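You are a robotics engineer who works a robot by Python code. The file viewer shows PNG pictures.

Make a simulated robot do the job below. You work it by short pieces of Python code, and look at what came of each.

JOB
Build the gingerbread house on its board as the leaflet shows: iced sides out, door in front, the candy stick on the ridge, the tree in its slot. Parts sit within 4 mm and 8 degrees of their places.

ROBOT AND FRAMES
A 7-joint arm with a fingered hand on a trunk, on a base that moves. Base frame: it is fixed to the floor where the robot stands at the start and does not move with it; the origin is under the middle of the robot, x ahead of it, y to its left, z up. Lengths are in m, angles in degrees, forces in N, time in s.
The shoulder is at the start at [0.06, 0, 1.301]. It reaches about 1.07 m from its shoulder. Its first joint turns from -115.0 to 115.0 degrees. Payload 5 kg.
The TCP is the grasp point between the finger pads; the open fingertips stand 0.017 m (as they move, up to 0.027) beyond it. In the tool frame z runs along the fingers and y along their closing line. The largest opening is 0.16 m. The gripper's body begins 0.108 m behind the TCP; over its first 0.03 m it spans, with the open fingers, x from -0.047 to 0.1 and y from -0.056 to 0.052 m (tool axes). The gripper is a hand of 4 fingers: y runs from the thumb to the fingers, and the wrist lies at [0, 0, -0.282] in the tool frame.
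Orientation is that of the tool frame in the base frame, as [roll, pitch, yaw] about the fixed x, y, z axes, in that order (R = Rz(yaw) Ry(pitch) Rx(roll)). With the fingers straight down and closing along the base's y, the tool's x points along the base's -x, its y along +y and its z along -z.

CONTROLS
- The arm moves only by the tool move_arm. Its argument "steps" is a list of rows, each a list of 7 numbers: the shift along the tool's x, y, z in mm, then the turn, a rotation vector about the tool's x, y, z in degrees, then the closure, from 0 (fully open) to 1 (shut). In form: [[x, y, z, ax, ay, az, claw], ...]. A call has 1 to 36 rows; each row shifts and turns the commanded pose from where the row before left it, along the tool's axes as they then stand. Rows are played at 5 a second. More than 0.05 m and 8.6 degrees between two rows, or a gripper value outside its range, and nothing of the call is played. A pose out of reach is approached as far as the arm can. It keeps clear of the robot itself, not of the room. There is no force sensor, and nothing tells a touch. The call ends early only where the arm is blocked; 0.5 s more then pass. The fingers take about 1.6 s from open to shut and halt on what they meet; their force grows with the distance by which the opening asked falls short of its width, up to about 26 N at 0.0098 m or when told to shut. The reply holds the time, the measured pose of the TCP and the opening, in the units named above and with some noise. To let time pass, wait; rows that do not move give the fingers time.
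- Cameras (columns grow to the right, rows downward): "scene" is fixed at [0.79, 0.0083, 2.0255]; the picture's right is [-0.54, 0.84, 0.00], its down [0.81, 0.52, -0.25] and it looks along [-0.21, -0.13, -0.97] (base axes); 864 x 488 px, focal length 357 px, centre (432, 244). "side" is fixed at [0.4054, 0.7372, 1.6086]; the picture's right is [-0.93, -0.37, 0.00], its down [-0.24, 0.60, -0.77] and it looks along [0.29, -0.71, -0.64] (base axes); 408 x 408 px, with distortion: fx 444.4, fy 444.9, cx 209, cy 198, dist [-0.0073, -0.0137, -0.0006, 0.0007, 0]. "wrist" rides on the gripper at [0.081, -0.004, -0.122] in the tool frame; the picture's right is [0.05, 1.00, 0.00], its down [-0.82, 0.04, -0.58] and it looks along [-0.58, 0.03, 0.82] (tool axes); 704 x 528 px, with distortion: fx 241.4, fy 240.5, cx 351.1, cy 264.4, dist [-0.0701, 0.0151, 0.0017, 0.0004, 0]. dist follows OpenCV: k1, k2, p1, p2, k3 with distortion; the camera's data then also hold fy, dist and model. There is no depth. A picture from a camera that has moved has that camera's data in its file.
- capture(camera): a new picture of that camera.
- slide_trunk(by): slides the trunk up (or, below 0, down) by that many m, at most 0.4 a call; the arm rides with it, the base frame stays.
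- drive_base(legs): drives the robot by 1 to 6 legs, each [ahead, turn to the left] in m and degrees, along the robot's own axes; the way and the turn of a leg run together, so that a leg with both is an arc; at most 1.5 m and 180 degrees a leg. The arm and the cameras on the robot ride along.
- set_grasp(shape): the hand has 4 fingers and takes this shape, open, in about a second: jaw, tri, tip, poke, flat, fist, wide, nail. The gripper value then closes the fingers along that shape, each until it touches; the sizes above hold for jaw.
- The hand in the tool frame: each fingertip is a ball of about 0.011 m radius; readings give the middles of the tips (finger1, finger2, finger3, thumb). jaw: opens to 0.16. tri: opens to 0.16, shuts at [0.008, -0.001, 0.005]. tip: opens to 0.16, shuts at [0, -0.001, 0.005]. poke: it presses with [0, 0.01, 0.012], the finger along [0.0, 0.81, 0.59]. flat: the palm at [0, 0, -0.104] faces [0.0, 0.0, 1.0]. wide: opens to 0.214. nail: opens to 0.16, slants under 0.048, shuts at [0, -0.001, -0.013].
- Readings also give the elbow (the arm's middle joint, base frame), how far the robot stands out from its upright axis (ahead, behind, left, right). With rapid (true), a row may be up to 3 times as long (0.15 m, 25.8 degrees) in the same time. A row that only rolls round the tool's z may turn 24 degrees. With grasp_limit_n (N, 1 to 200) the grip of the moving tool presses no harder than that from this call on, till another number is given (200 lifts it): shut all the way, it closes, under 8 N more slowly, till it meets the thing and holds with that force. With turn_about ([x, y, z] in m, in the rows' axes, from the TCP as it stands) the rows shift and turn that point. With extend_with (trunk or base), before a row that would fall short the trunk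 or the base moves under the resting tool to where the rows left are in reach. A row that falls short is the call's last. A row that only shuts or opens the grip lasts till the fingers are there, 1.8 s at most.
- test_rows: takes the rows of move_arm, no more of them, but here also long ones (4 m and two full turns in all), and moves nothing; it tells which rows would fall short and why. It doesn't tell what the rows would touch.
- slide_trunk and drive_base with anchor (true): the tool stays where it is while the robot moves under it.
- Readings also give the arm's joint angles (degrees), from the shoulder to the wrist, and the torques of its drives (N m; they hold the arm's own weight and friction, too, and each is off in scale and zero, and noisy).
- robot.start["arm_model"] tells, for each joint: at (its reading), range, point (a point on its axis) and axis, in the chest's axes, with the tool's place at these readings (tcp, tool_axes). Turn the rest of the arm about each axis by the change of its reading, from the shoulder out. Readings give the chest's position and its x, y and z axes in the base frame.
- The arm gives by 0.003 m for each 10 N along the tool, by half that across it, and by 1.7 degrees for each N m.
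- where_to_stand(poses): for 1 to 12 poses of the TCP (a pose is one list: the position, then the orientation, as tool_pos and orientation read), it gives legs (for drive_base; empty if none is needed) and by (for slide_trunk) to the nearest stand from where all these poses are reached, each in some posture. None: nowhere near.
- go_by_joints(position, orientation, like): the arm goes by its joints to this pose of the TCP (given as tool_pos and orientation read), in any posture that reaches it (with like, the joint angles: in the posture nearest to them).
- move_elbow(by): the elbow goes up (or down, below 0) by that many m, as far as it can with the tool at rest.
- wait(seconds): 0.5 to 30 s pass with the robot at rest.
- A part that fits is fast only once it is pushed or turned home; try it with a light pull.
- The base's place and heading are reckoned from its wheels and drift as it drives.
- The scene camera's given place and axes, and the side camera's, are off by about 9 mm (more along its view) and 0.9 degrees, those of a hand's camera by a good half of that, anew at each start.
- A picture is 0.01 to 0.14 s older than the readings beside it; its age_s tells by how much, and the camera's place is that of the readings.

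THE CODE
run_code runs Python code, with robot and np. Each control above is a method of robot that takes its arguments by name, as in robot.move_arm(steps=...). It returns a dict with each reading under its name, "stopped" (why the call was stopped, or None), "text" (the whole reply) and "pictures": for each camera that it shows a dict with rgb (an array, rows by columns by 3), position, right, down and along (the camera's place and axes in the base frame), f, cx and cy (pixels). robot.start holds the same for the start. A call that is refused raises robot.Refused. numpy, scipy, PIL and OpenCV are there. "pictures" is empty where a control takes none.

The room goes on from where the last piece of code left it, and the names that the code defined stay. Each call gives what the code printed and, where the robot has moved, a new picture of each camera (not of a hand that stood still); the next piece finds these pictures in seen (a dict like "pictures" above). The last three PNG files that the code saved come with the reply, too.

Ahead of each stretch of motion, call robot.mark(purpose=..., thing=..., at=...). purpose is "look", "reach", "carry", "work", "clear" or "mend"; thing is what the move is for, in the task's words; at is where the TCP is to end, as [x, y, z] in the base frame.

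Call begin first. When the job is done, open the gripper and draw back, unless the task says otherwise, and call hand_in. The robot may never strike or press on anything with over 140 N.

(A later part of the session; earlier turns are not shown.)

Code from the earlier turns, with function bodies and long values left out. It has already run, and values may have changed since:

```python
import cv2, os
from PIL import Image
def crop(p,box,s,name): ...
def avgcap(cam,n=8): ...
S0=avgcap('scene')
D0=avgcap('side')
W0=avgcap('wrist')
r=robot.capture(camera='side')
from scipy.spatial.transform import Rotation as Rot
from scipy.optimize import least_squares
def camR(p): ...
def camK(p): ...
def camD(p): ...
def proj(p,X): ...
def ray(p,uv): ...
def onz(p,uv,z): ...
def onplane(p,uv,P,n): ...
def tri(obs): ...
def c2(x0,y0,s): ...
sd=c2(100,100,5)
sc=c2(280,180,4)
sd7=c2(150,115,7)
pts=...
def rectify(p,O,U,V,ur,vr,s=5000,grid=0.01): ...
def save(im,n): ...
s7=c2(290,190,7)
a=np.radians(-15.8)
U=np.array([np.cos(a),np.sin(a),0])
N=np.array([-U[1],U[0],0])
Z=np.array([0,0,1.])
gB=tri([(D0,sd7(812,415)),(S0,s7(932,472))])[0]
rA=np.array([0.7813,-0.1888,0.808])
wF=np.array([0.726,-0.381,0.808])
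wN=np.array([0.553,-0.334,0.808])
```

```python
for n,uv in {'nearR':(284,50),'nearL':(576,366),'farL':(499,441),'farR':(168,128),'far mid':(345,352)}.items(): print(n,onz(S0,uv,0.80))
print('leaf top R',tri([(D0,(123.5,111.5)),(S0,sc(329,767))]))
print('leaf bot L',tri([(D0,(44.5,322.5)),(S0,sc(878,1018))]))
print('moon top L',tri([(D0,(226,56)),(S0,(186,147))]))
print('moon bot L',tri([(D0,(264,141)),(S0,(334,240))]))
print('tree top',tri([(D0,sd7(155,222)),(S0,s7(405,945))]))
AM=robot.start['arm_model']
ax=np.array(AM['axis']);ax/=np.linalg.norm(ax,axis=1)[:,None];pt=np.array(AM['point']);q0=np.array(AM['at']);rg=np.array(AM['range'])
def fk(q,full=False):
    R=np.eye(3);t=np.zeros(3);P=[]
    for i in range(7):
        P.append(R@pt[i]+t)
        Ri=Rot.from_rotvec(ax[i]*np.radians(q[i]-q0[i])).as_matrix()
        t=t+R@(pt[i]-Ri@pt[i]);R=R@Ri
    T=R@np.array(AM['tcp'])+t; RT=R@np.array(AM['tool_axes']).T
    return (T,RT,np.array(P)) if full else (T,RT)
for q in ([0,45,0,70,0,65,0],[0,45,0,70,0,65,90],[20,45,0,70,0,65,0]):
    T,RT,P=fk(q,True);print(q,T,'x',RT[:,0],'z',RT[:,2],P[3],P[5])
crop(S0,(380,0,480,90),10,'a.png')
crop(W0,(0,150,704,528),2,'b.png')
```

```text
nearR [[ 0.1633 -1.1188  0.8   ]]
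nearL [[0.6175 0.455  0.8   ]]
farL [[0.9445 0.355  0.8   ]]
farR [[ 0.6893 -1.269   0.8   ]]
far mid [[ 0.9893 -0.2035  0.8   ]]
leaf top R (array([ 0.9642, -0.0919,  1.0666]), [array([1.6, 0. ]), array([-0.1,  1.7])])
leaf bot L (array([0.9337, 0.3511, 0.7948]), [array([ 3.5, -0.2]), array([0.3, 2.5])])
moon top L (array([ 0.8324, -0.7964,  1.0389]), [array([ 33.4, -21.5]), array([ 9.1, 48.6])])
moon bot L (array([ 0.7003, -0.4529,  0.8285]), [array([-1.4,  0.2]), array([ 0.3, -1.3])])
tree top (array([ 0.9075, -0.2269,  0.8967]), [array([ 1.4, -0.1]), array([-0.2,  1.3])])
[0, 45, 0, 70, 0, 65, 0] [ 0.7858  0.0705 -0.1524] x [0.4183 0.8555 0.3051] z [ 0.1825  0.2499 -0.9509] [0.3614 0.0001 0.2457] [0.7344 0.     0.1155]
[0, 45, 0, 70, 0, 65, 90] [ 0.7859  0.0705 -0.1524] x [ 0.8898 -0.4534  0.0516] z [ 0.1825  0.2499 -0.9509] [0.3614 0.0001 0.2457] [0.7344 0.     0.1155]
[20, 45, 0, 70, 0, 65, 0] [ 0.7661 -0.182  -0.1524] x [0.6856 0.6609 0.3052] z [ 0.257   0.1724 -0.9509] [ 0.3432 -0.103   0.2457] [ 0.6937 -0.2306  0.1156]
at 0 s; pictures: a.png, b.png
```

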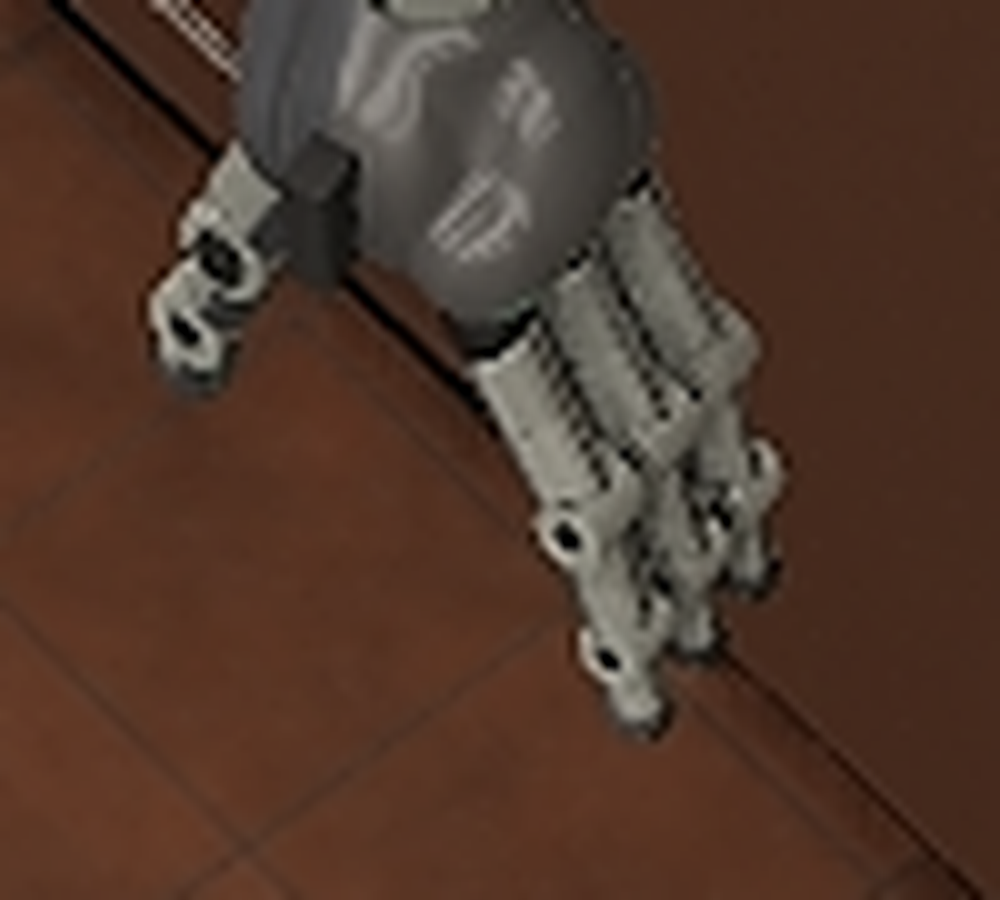

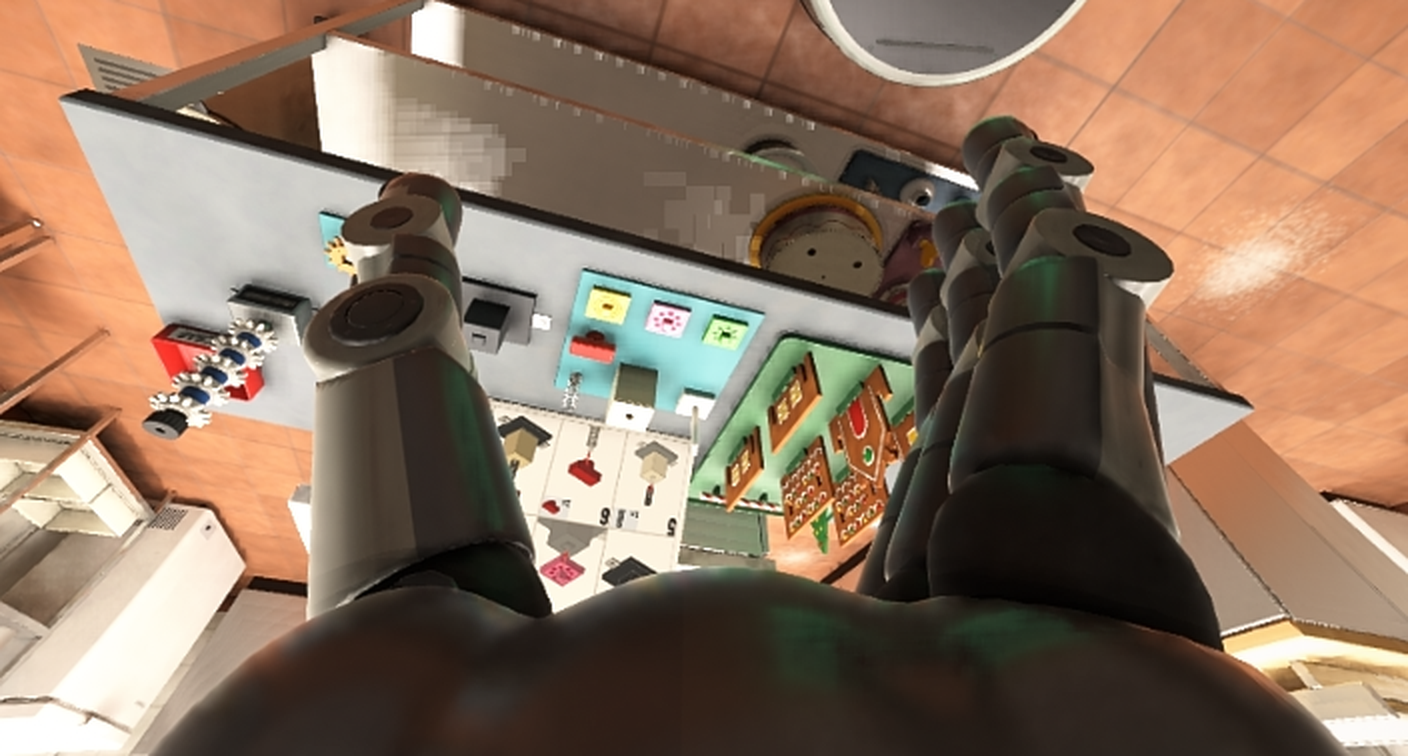

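```python
def RT(rpy): return Rot.from_euler('xyz',rpy,degrees=True).as_matrix()
def rpy(R): return Rot.from_matrix(R).as_euler('xyz',degrees=True)
R0=RT(robot.start['orientation']);T0=np.array(robot.start['tool_pos'])
WC=dict(W0);WC['position']=R0.T@(W0['position']-T0)
for k in('right','down','along'):WC[k]=R0.T@W0[k]
print({k:WC[k] for k in('position','right','down','along')})
print(proj(WC,robot.start['fingertips']))
for n,uv,x in [('thumb j3',(196,258.5),.0115),('thumb j2',(188.5,306.5),.0125),('f1 j3',(525,227.5),.0415),('f1 j2',(551,270),.0425)]:
    print(n,onplane(WC,uv,[x,0,0],np.array([1.,0,0])))
def Rdown(yawx):  # tool x azimuth, fingers down
    a=np.radians(yawx);x=np.array([np.cos(a),np.sin(a),0]);z=np.array([0,0,-1.]);return np.c_[x,np.cross(z,x),z]
def ik(T,R,base,seed,zc=1.302):
    bx,by,h=base;Rb=Rot.from_euler('z',h,degrees=True).as_matrix()
    Tc=Rb.T@(np.array(T)-[bx,by,zc]);Rc=Rb.T@R
    def f(q):
        t,r=fk(q);return np.r_[(t-Tc)*1000,Rot.from_matrix(r@Rc.T).as_rotvec()*200,(q-seed)*0.003*np.array([1,1,2,1,1,1,.1])]
    s=least_squares(f,np.clip(seed,rg[:,0]+1,rg[:,1]-1),bounds=(rg[:,0],rg[:,1]));return s.x,np.linalg.norm(s.fun[:6])
base=(0.125,-0.035,-16)
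for n,T,yx in [('gD o1',(.582,-.234,.89),164.2),('gD o1',(.582,-.234,.89),74),('gD o2',(.582,-.234,.89),-15.8),('gD o2',(.582,-.234,.89),-106),('door',(.672,.151,.9),-108.7),('door',(.672,.151,.9),71.3),('wallF',(.726,-.381,.86),-15.8),('stick',(.87,-.38,.83),74),('tree',(.9,-.22,.86),-15.8)]:
    print(n,yx,*ik(T,Rdown(yx),base,np.array([0,40,0,90,0,60,0.])))
```

```text
{'position': array([ 0.0801, -0.0046, -0.1231]), 'right': array([0.0525, 0.9987, 0.0008]), 'down': array([-0.8167,  0.0433, -0.5754]), 'along': array([-0.5747,  0.0296,  0.8178])}
[[505.6766 214.6334]
 [488.2458 257.3051]
 [474.3912 290.7514]
 [205.8758 245.443 ]]
thumb j3 [[ 0.0115 -0.0783 -0.0261]]
thumb j2 [[ 0.0125 -0.0632 -0.0595]]
f1 j3 [[ 0.0415  0.0687 -0.0363]]
f1 j2 [[ 0.0425  0.0568 -0.0679]]
gD o1 164.2 [   7.2477   45.8311   -1.4337  120.0887    0.1238   16.3414 -106.6651] 0.00028926250848441027
gD o1 74 [  7.0718  45.8372  -1.6375 120.0804   0.7146  16.3601 -17.0133] 0.0002903014149163262
gD o2 -15.8 [  6.895   45.8374  -1.8388 120.0929   1.3051  16.3636  72.2487] 0.00029151693416428794
gD o2 -106 [  6.7018  45.8393  -2.0407 120.1011   1.8951  16.372  161.9248] 0.00029270551672031306
door -108.7 [-64.554   56.593  -32.7067 103.9039  40.31    41.2362 172.    ] 0.0012532394715908627
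door 71.3 [-36.5513  50.3734   2.3735 103.8919 -11.8009  29.9117  36.9227] 0.00021005780580975774
wallF -15.8 [12.5495 64.8448 -4.1068 78.1429 -5.0628 43.2762 59.3633] 5.336784210977284e-05
stick 74 [  9.0126  98.2212  -5.0725  11.6269 -18.5194  82.9928 -33.9695] 0.8168277463111682
tree -15.8 [ -4.1038  80.5013  -3.4844  43.3031 -13.858   66.0172  73.023 ] 0.00062606765113286
at 0 s; pictures: none, as the robot has not moved
```

```python
a=np.radians(-16.1); U=np.array([np.cos(a),np.sin(a),0]); N=np.array([-U[1],U[0],0])
for n,uv,z in [('cornerR',(31,199),.8),('cornerL',(626,352),.8),('edge mid',(300,267),.8),('foot',(218,146),0.0),('shelf1',(300,177),.18),('shelf2',(300,213),.48)]:
    X=onz(W0,uv,z)[0];print(n,X,X@U,X@N)
for i in range(4):
    r=robot.capture(camera='wrist');p=r['pictures']['wrist'];print(list(r.keys()) if i==0 else '',p['position'],p['along'],p['right'],p['rgb'].mean())
print('moon', onz(S0,(334,240),.8), onz(S0,(291,274),.8),onz(S0,(186,147),1.06))
crop(S0,(170,130,350,290),6,'a.png');crop(D0,(200,10,340,160),7,'b.png')
```

```text
cornerR [ 0.1876 -1.0988  0.8   ] 0.4849848528959226 -1.0036281761621677
cornerL [0.6139 0.4505 0.8   ] 0.4648564188932882 0.6030452392410397
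edge mid [ 0.3276 -0.5721  0.8   ] 0.47337434113199317 -0.4587982158512851
foot [ 0.218  -1.1013  0.    ] 0.5148283270636409 -0.9976869945730391
shelf1 [ 0.3029 -0.6803  0.18  ] 0.47963045368965274 -0.5695934596200821
shelf2 [ 0.3389 -0.6291  0.48  ] 0.5000394474315375 -0.5104183871257107
['stopped', 'text', 'taken', 'pictures'] [ 0.0101 -0.4751  1.2317] [ 0.5761  0.0296 -0.8168] [-0.0525  0.9987 -0.0009] 106.45567894857668
 [ 0.0101 -0.4751  1.2317] [ 0.5761  0.0296 -0.8168] [-0.0525  0.9987 -0.0009] 105.54802732581497
 [ 0.0101 -0.4751  1.2317] [ 0.5761  0.0296 -0.8168] [-0.0525  0.9987 -0.0009] 105.99459707156795
 [ 0.0101 -0.4751  1.2317] [ 0.5761  0.0296 -0.8168] [-0.0525  0.9987 -0.0009] 110.06559379304407
moon [[ 0.7024 -0.4619  0.8   ]] [[ 0.8812 -0.5143  0.8   ]] [[ 0.7291 -0.908   1.06  ]]
at 0 s; pictures: a.png, b.png
```

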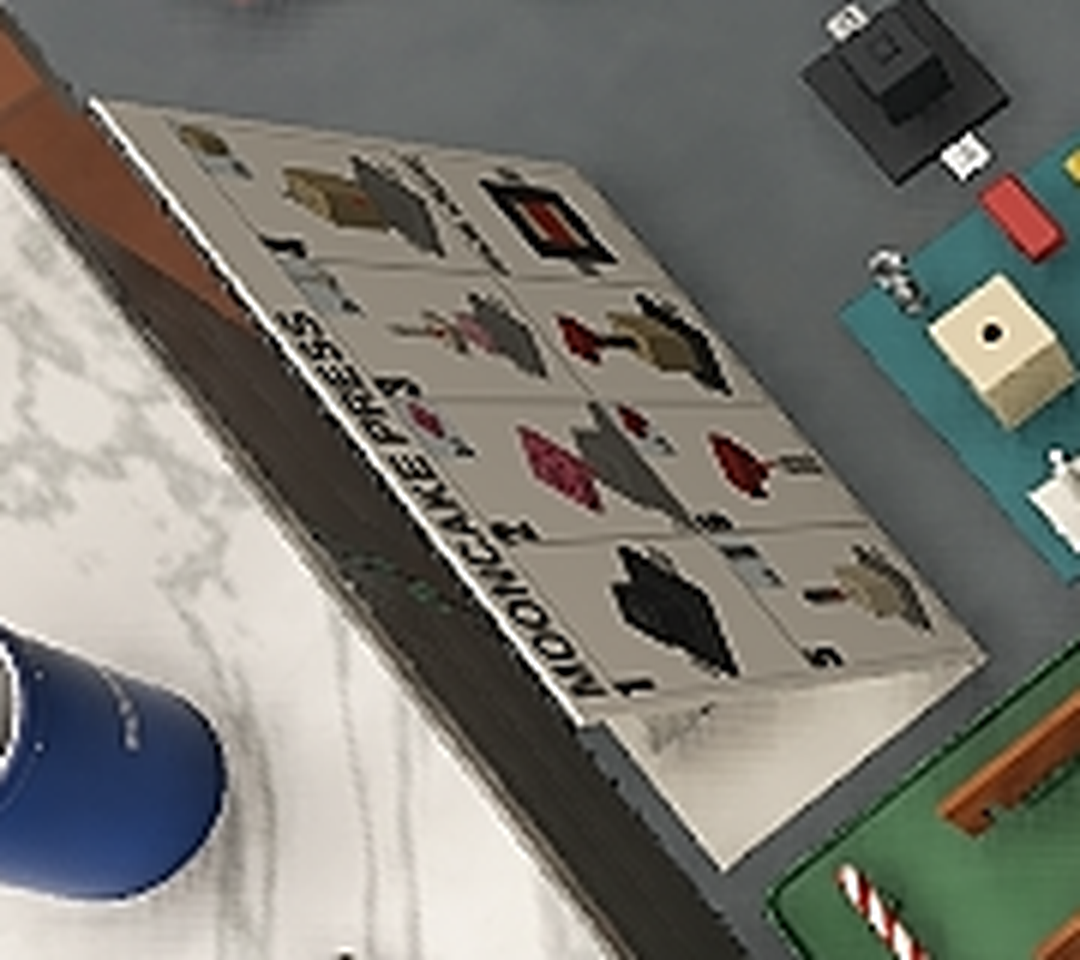

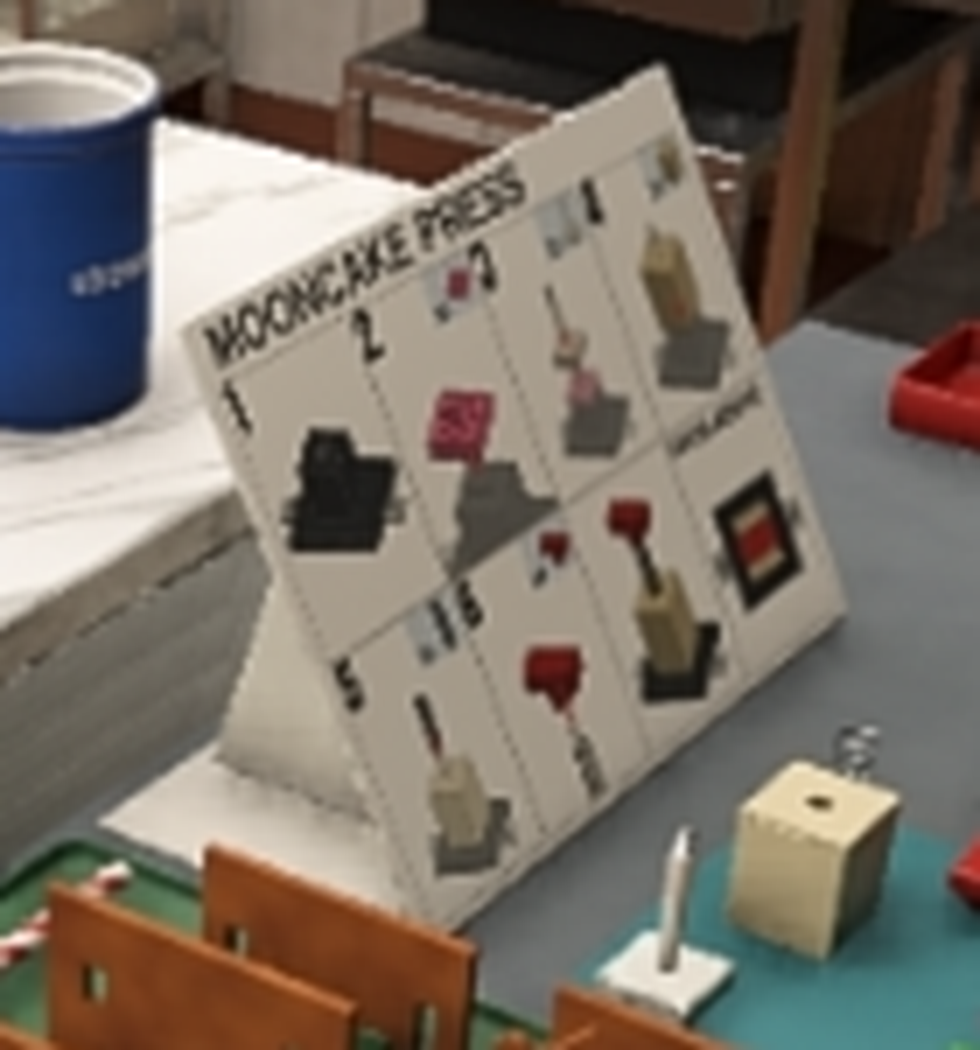

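```python
print('moon topL',tri([(D0,(226.2,56.4)),(S0,(266.8,250.3))]))
LOG=[]
def show(r):
    print('stopped',r['stopped'],'t',r['time_s'],'pos',r['tool_pos'],'ori',r['orientation'],'w',r['width'])
    print(' q',r['joint angles'],'tq',r['joint torques'],'chest',r['chest position'],'base',r['robot x, y, heading']);print(' tips',r['fingertips'])
robot.mark(purpose='reach',thing='back gable',at=[0.608,-0.144,0.894])
r=robot.drive_base(legs=[[0.13,0]]);LOG.append(r);print(r['text'])
```

```text
moon topL (array([ 0.8462, -0.4947,  1.0716]), [array([ 0.4, -0.1]), array([-0.1,  0.4])])
time_s: 1.1
tool_pos: [0.2254, -0.4717, 1.1091]
orientation: [-180.0, -0.3, -179.9]
width: 0.1599
shape: jaw
fingertips: [[0.0296, 0.0894, 0.0071], [-0.0006, 0.0899, 0.0068], [-0.03, 0.0909, 0.007], [0.0004, -0.0917, 0.0043]]
joint angles: [51.9, 25.7, -40.3, 116.1, 8.5, 53.7, 150.3]
joint torques: [0.29, -21.58, -5.33, -8.64, -0.22, -0.14, 0.13]
elbow: [0.2911, -0.168, 1.6366]
trunk travel left (down, up): [-0.91, 0.08]
robot x, y, heading: [0.131, 0.0002, 0.2]
stands out: [0.302, 0.302, 0.345, 0.579]
chest position: [0.1339, -0.0008, 1.3013]
chest axes: [[1.0, 0.002, -0.0026], [-0.002, 1.0, 0.0001], [0.0026, -0.0001, 1.0]]
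at 1 s; pictures: scene, wrist, side
```

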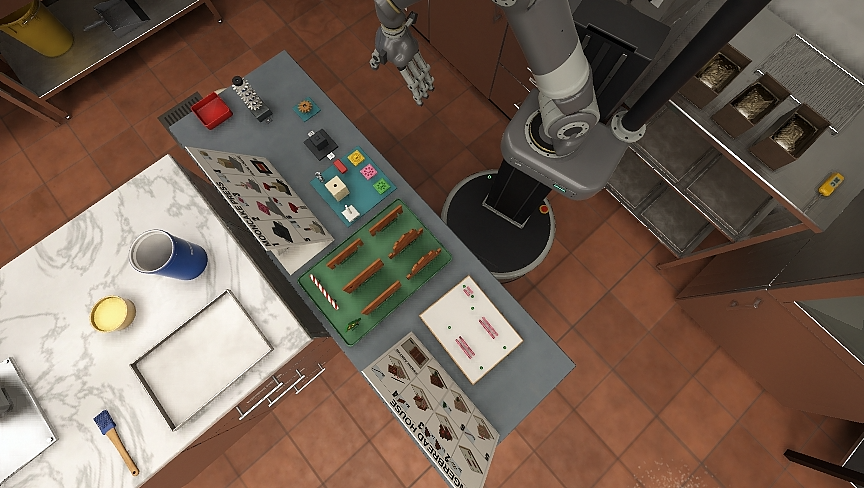

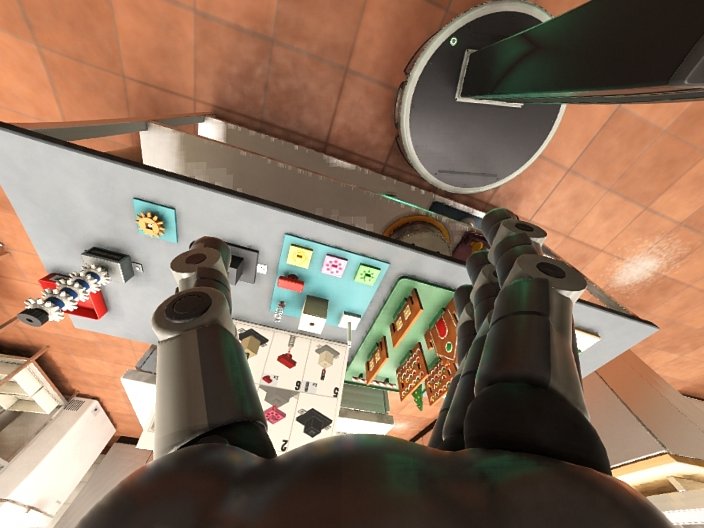

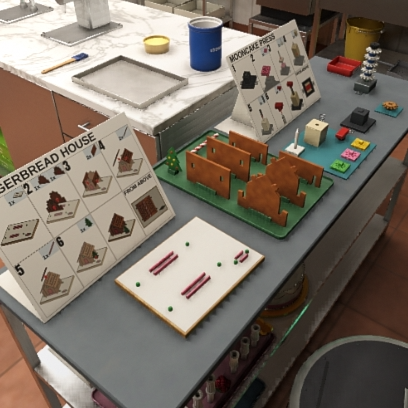

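```python
def Rs(s): return Rdown(s[3])@Rot.from_euler('X',s[4],degrees=True).as_matrix()@Rot.from_euler('Y',s[5],degrees=True).as_matrix()
def toS(T,R,claw,yref):
    e=Rot.from_matrix(Rdown(0).T@R).as_euler('ZXY',degrees=True); y=-e[0]; y+=360*round((yref-y)/360)
    return np.r_[T,y,e[1],e[2],claw]
def meas(r): return toS(r['tool_pos'],RT(r['orientation']),CMD[6],CMD[3])
CMD=np.array([0.2245,-0.4712,1.1092,180.1,0,0,0.])
def plan(wps,start=None,acc=14.):
    """wps: (state7, mm per row, blend mm). Gives the states of the rows along a blended, eased path."""
    P=[np.array(CMD if start is None else start,float)]+[np.array(w[0],float) for w in wps]
    def d(a,b): return max(np.linalg.norm(a[:3]-b[:3])*1000,np.degrees(Rot.from_matrix(Rs(a).T@Rs(b)).magnitude())*5.6,abs(a[6]-b[6])*330)
    def dl(a,b): return max(np.linalg.norm(a[:3]-b[:3])*1000,np.linalg.norm(a[3:6]-b[3:6])*5.6,abs(a[6]-b[6])*330,1e-6)
    L=[dl(P[i],P[i+1]) for i in range(len(wps))];S=[];V=[];cur=P[0]
    for i,w in enumerate(wps):
        b=0 if i==len(wps)-1 else min(w[2],L[i]*(.5 if i else .9),L[i+1]*(.5 if i<len(wps)-2 else .9))
        e=P[i+1]+(P[i]-P[i+1])*b/L[i]
        for t in np.linspace(0,1,60,endpoint=False): S.append(cur+(e-cur)*t);V.append(w[1])
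        cur=e
        if b>0:
            n=P[i+1]+(P[i+2]-P[i+1])*b/L[i+1]
            for t in np.linspace(0,1,30,endpoint=False): S.append((1-t)**2*e+2*t*(1-t)*P[i+1]+t*t*n);V.append(w[1]*(1-t)+t*wps[i+1][1])
            cur=n
    S.append(P[-1]);V.append(wps[-1][1]);S=np.array(S);V=np.array(V,float)
    ds=np.array([d(S[i],S[i+1]) for i in range(len(S)-1)])+1e-9
    V[0]=min(V[0],3);V[-1]=min(V[-1],2)
    for i in range(len(ds)):V[i+1]=min(V[i+1],np.sqrt(V[i]**2+2*acc*ds[i]))
    for i in range(len(ds)-1,-1,-1):V[i]=min(V[i],np.sqrt(V[i+1]**2+2*acc*ds[i]))
    t=np.r_[0,np.cumsum(ds/((V[1:]+V[:-1])/2))];n=max(1,int(np.ceil(t[-1])))
    tt=np.arange(1,n+1)*t[-1]/n
    return np.stack([np.interp(tt,t,S[:,k]) for k in range(7)],1)
def torows(St,start=None):
    prev=CMD if start is None else start;rows=[]
    for s in St:
        R=Rs(prev);rows.append([float(v) for v in np.r_[R.T@(s[:3]-prev[:3])*1000,np.degrees(Rot.from_matrix(R.T@Rs(s)).as_rotvec()),np.clip(s[6],0,1)]]);prev=s
    return rows
def play(St,**kw):
    global CMD,LAST
    for i in range(0,len(St),36):
        part=St[i:i+36];r=robot.move_arm(steps=torows(part),**kw);LOG.append(r);LAST=r;CMD=np.array(part[-1])
        if r['stopped']: print('STOPPED',r['text']);break
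    show(r);m=meas(r);print(' rows',len(St),'cmd',CMD,'\n meas-cmd mm/deg',np.round(np.r_[(m-CMD)[:3]*1000,(m-CMD)[3:6]],2));return r
def go(wps,**kw): return play(plan(wps),**kw)
def test(wps):
    St=plan(wps);print(len(St),'rows');print(robot.test_rows(steps=torows(St[:36]))['text'])
OBS={}
def obs(name,n=6,fixed=True):
    o={'w':avgcap('wrist',n),'r':LAST,'cmd':CMD.copy()}
    if fixed:o['side']=avgcap('side',3);o['scene']=avgcap('scene',3)
    OBS[name]=o;return o
LAST=LOG[-1];obs('o0')
wp=[([0.47,-0.265,1.035,170,0,0,0],42,0)]
test(wp);go(wp);o=obs('o1');crop(o['w'],(150,100,560,460),3,'a.png')
```

```text
11 rows
every row is in reach
fingertips at the last pose, as now bent (base frame): [[0.454, -0.171, 1.027], [0.483, -0.177, 1.027], [0.513, -0.182, 1.027], [0.452, -0.356, 1.03]]
stopped None t 3.8 pos [0.4674, -0.2648, 1.0331] ori [179.9, -0.3, 170.1] w 0.1599
 q [-13.1, 40.7, -64.9, 132.8, 44.2, 51.6, 172.3] tq [0.1, -17.19, -7.66, -4.74, -0.11, 0.11, 0.15] chest [0.1294, -0.0007, 1.3001] base [0.1306, 0.0002, 0.2]
 tips [[0.0301, 0.0898, 0.0054], [-0.0003, 0.0895, 0.0061], [-0.0303, 0.0898, 0.0063], [0.0004, -0.0917, 0.0043]]
 rows 11 cmd [  0.47   -0.265   1.035 170.      0.      0.      0.   ] 
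 meas-cmd mm/deg [-2.6  0.2 -1.9  0.1 -0.1  0.3]
at 4 s; pictures: scene, wrist, side, a.png
```

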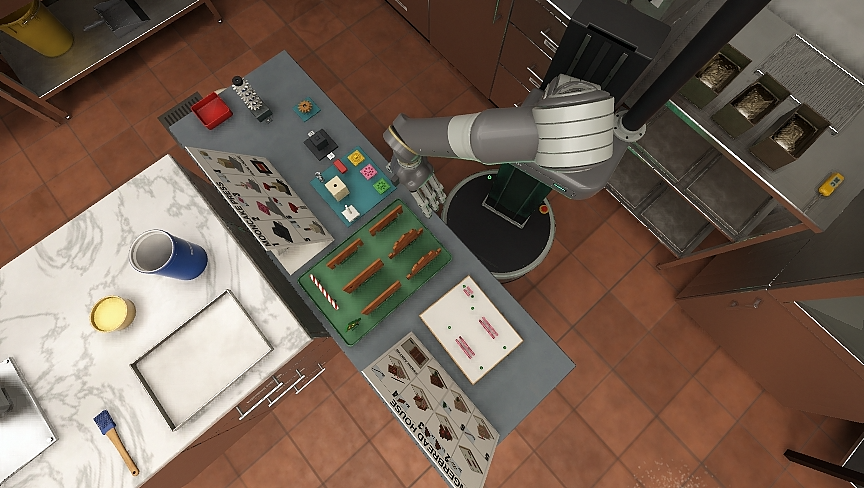

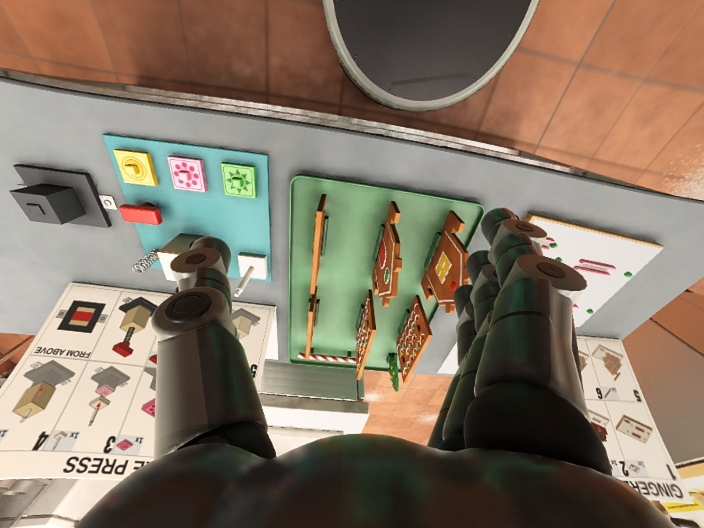

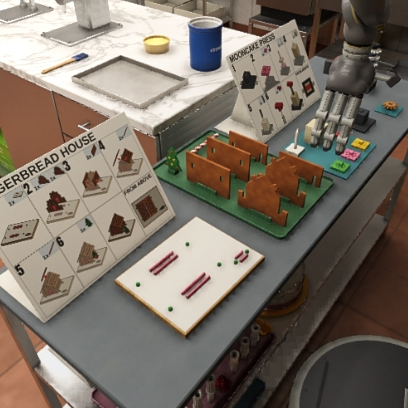

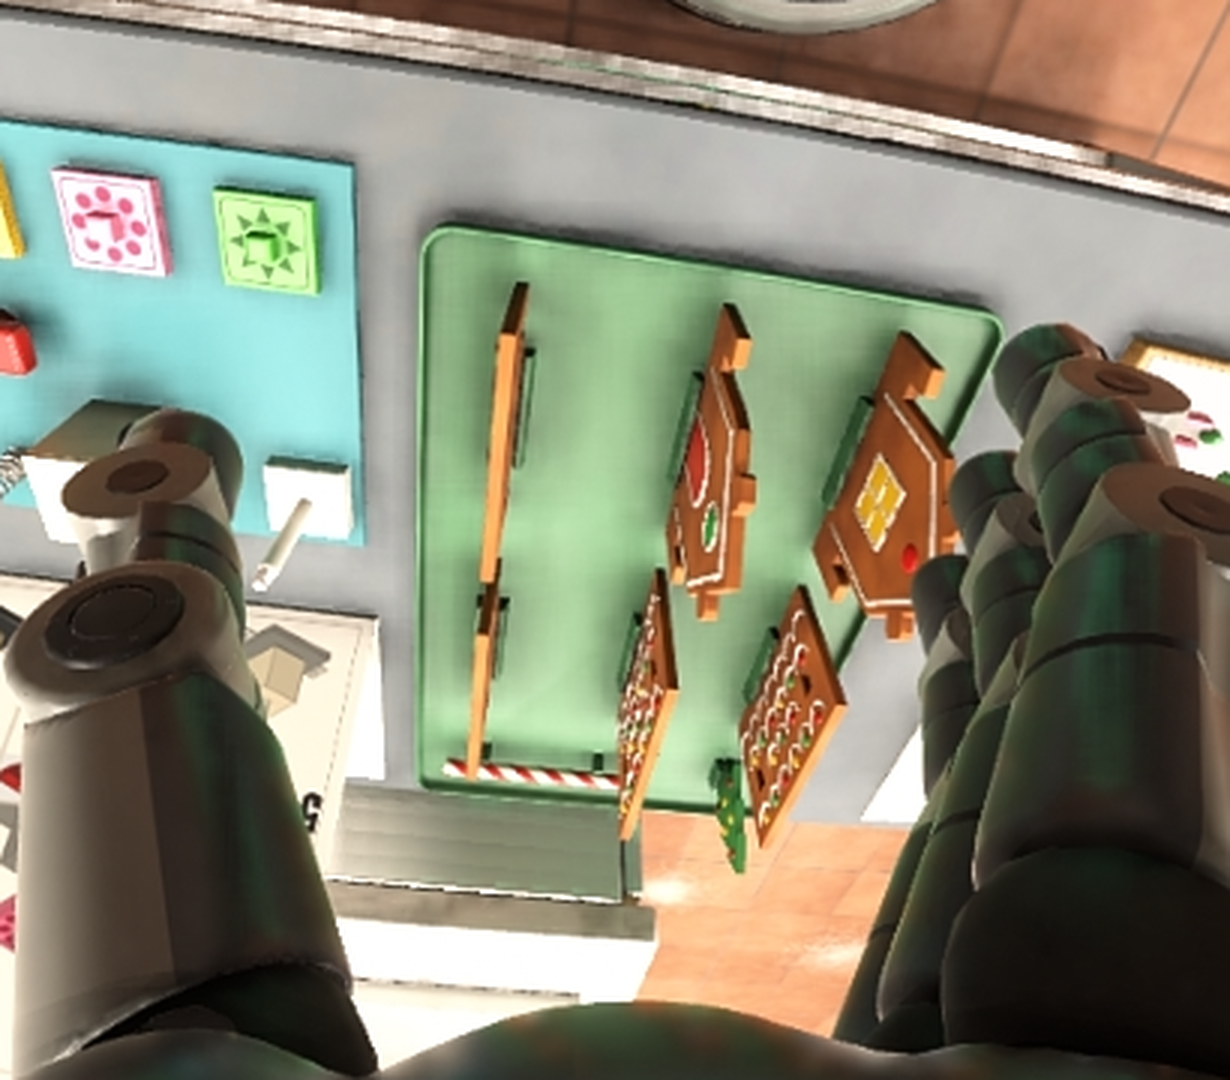

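```python
W1=OBS['o1']['w'];k=c2(150,100,3)
for n,uv,z in [('gB near bottom',k(906,332),.803),('gB far bottom',k(815,548),.803),('gD near bottom',k(729,304),.803),('wallN near bottom',k(523,283),.803)]:
    X=onz(W1,uv,z)[0];print(n,X,X@U,X@N)
print('gB',gB@U,gB@N)
wp=[([0.608,-0.144,1.0,343.9,0,0,0.55],47,0)]
test(wp)
```

```text
gB near bottom [ 0.5506 -0.1162  0.803 ] 0.5612160643207263 0.041055036751798314
gB far bottom [ 0.6922 -0.1575  0.803 ] 0.7087485494394974 0.04065126119983553
gD near bottom [ 0.5253 -0.208   0.803 ] 0.5623542729716048 -0.05421332168035338
wallN near bottom [ 0.5021 -0.3095  0.803 ] 0.5682706770808681 -0.15807518902021936
gB 0.6238598404545406 0.03046585231883612
24 rows
every row is in reach
fingertips at the last pose, as now bent (base frame): [[0.61, -0.239, 0.992], [0.581, -0.231, 0.992], [0.552, -0.222, 0.992], [0.631, -0.056, 0.994]]
at 4 s; pictures: scene, wrist, side
```

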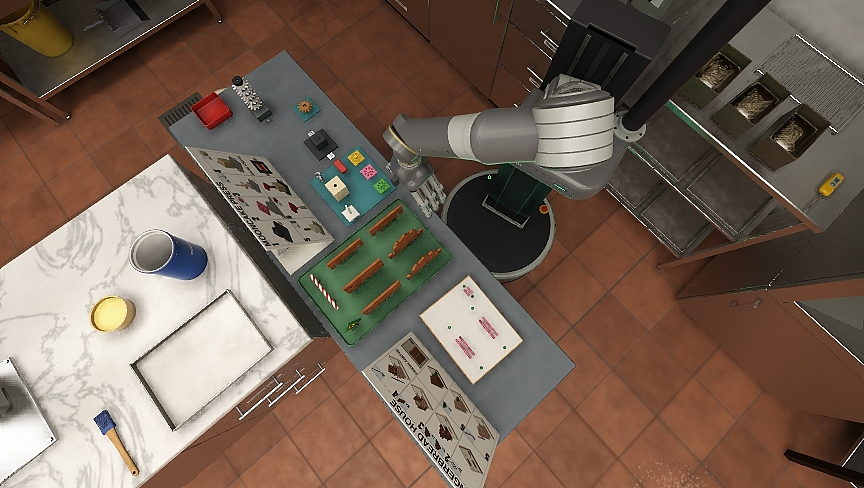

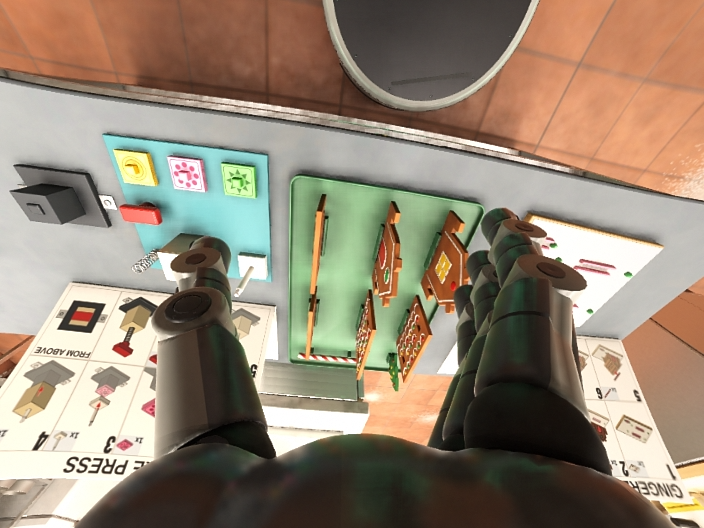

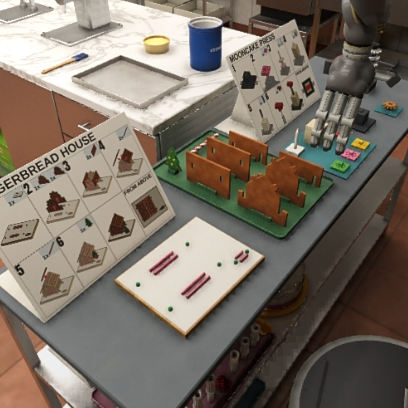

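```python
go([([0.555,-0.195,1.016,257,0,0,0.0],47,0)]);o=obs('o2');crop(o['w'],(150,100,560,460),3,'a.png')
go([([0.620,-0.138,1.0,343.9,0,0,0.55],47,0)]);o=obs('o3');crop(o['w'],(0,0,704,528),2,'b.png')
```

```text
stopped None t 7.1 pos [0.5532, -0.1953, 1.0145] ori [179.8, -0.4, -103.0] w 0.1599
 q [-13.3, 35.4, -46.9, 128.0, 35.6, 41.1, 114.1] tq [-0.07, -20.82, -5.87, -5.43, -0.03, -0.02, 0.08] chest [0.1292, -0.001, 1.3005] base [0.1307, 0.0002, 0.2]
 tips [[0.0301, 0.0898, 0.0054], [-0.0003, 0.0895, 0.0061], [-0.0303, 0.0898, 0.0063], [0.0004, -0.0917, 0.0043]]
 rows 14 cmd [  0.555  -0.195   1.016 257.      0.      0.      0.   ] 
 meas-cmd mm/deg [-1.8 -0.3 -1.5 -0.  -0.2  0.4]
stopped None t 10.4 pos [0.6169, -0.1386, 0.9984] ori [179.8, 0.2, -15.8] w 0.0714
 q [-1.7, 33.4, -22.4, 121.4, 15.8, 34.4, 58.2] tq [0.02, -24.83, -3.19, -5.52, 0.06, -0.09, 0.1] chest [0.1296, -0.0017, 1.3005] base [0.1307, 0.0002, 0.2]
 tips [[0.03, 0.0475, 0.0061], [-0.0002, 0.0464, 0.0059], [-0.0301, 0.0476, 0.006], [-0.0004, -0.0475, 0.0046]]
 rows 14 cmd [  0.62   -0.138   1.    343.9     0.      0.      0.55 ] 
 meas-cmd mm/deg [-3.1 -0.6 -1.6  0.3 -0.2 -0.2]
at 10 s; pictures: scene, wrist, side, a.png, b.png
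```

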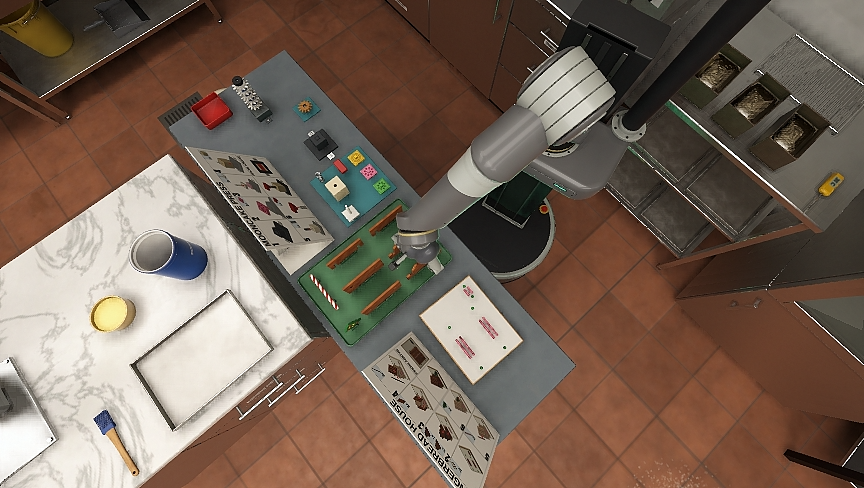

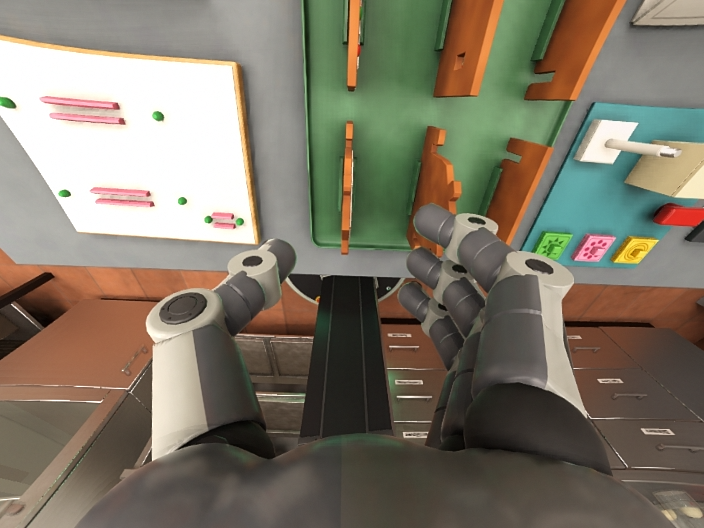

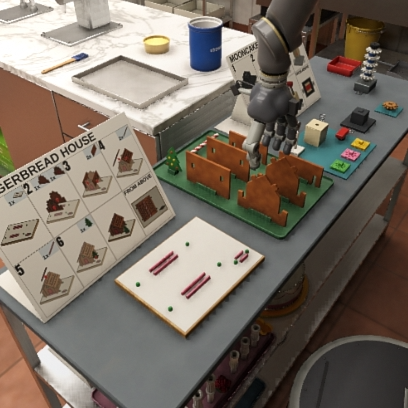

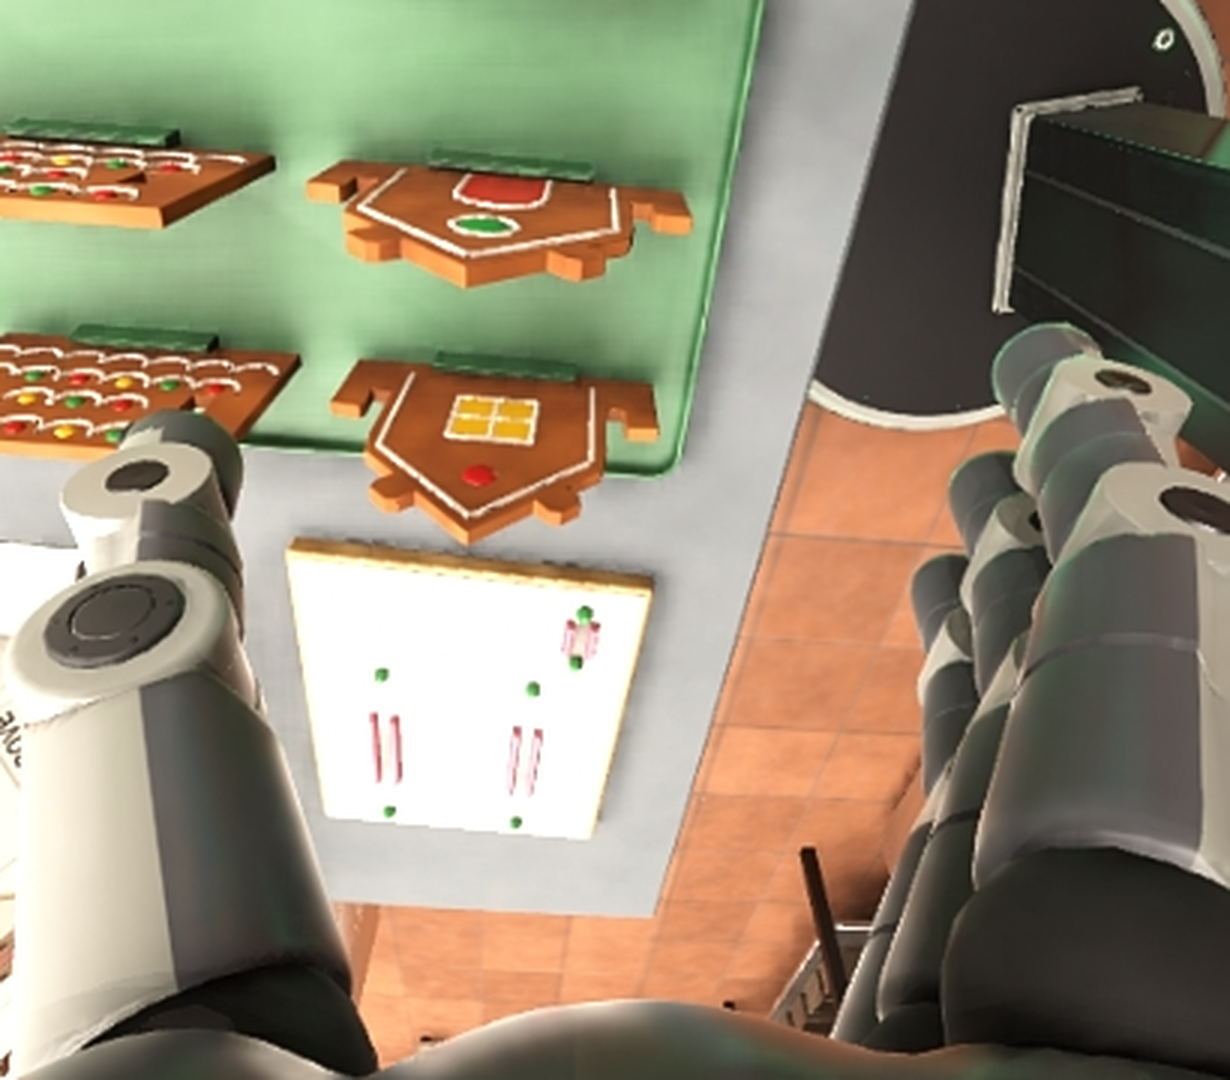

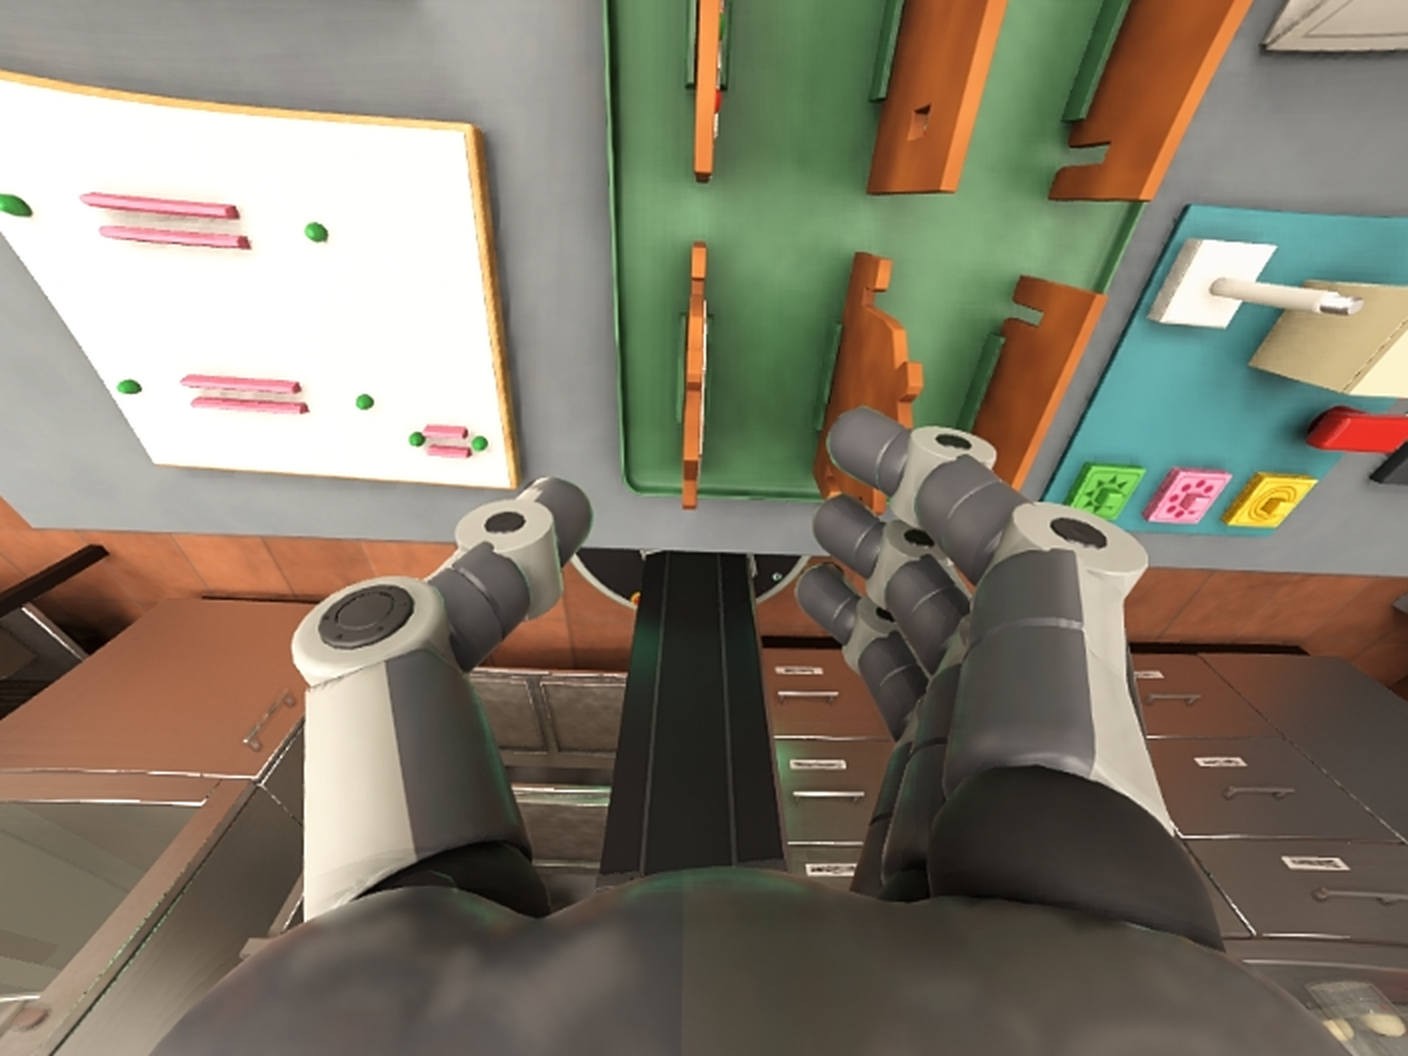

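```python
W2=OBS['o2']['w'];W3=OBS['o3']['w']
crop(W2,(235,140,395,290),8,'a.png')
crop(W1,(305,185,475,395),6,'b.png')
crop(W3,(330,0,570,265),5,'c.png')
```

```text
at 10 s; pictures: a.png, b.png, c.png
```

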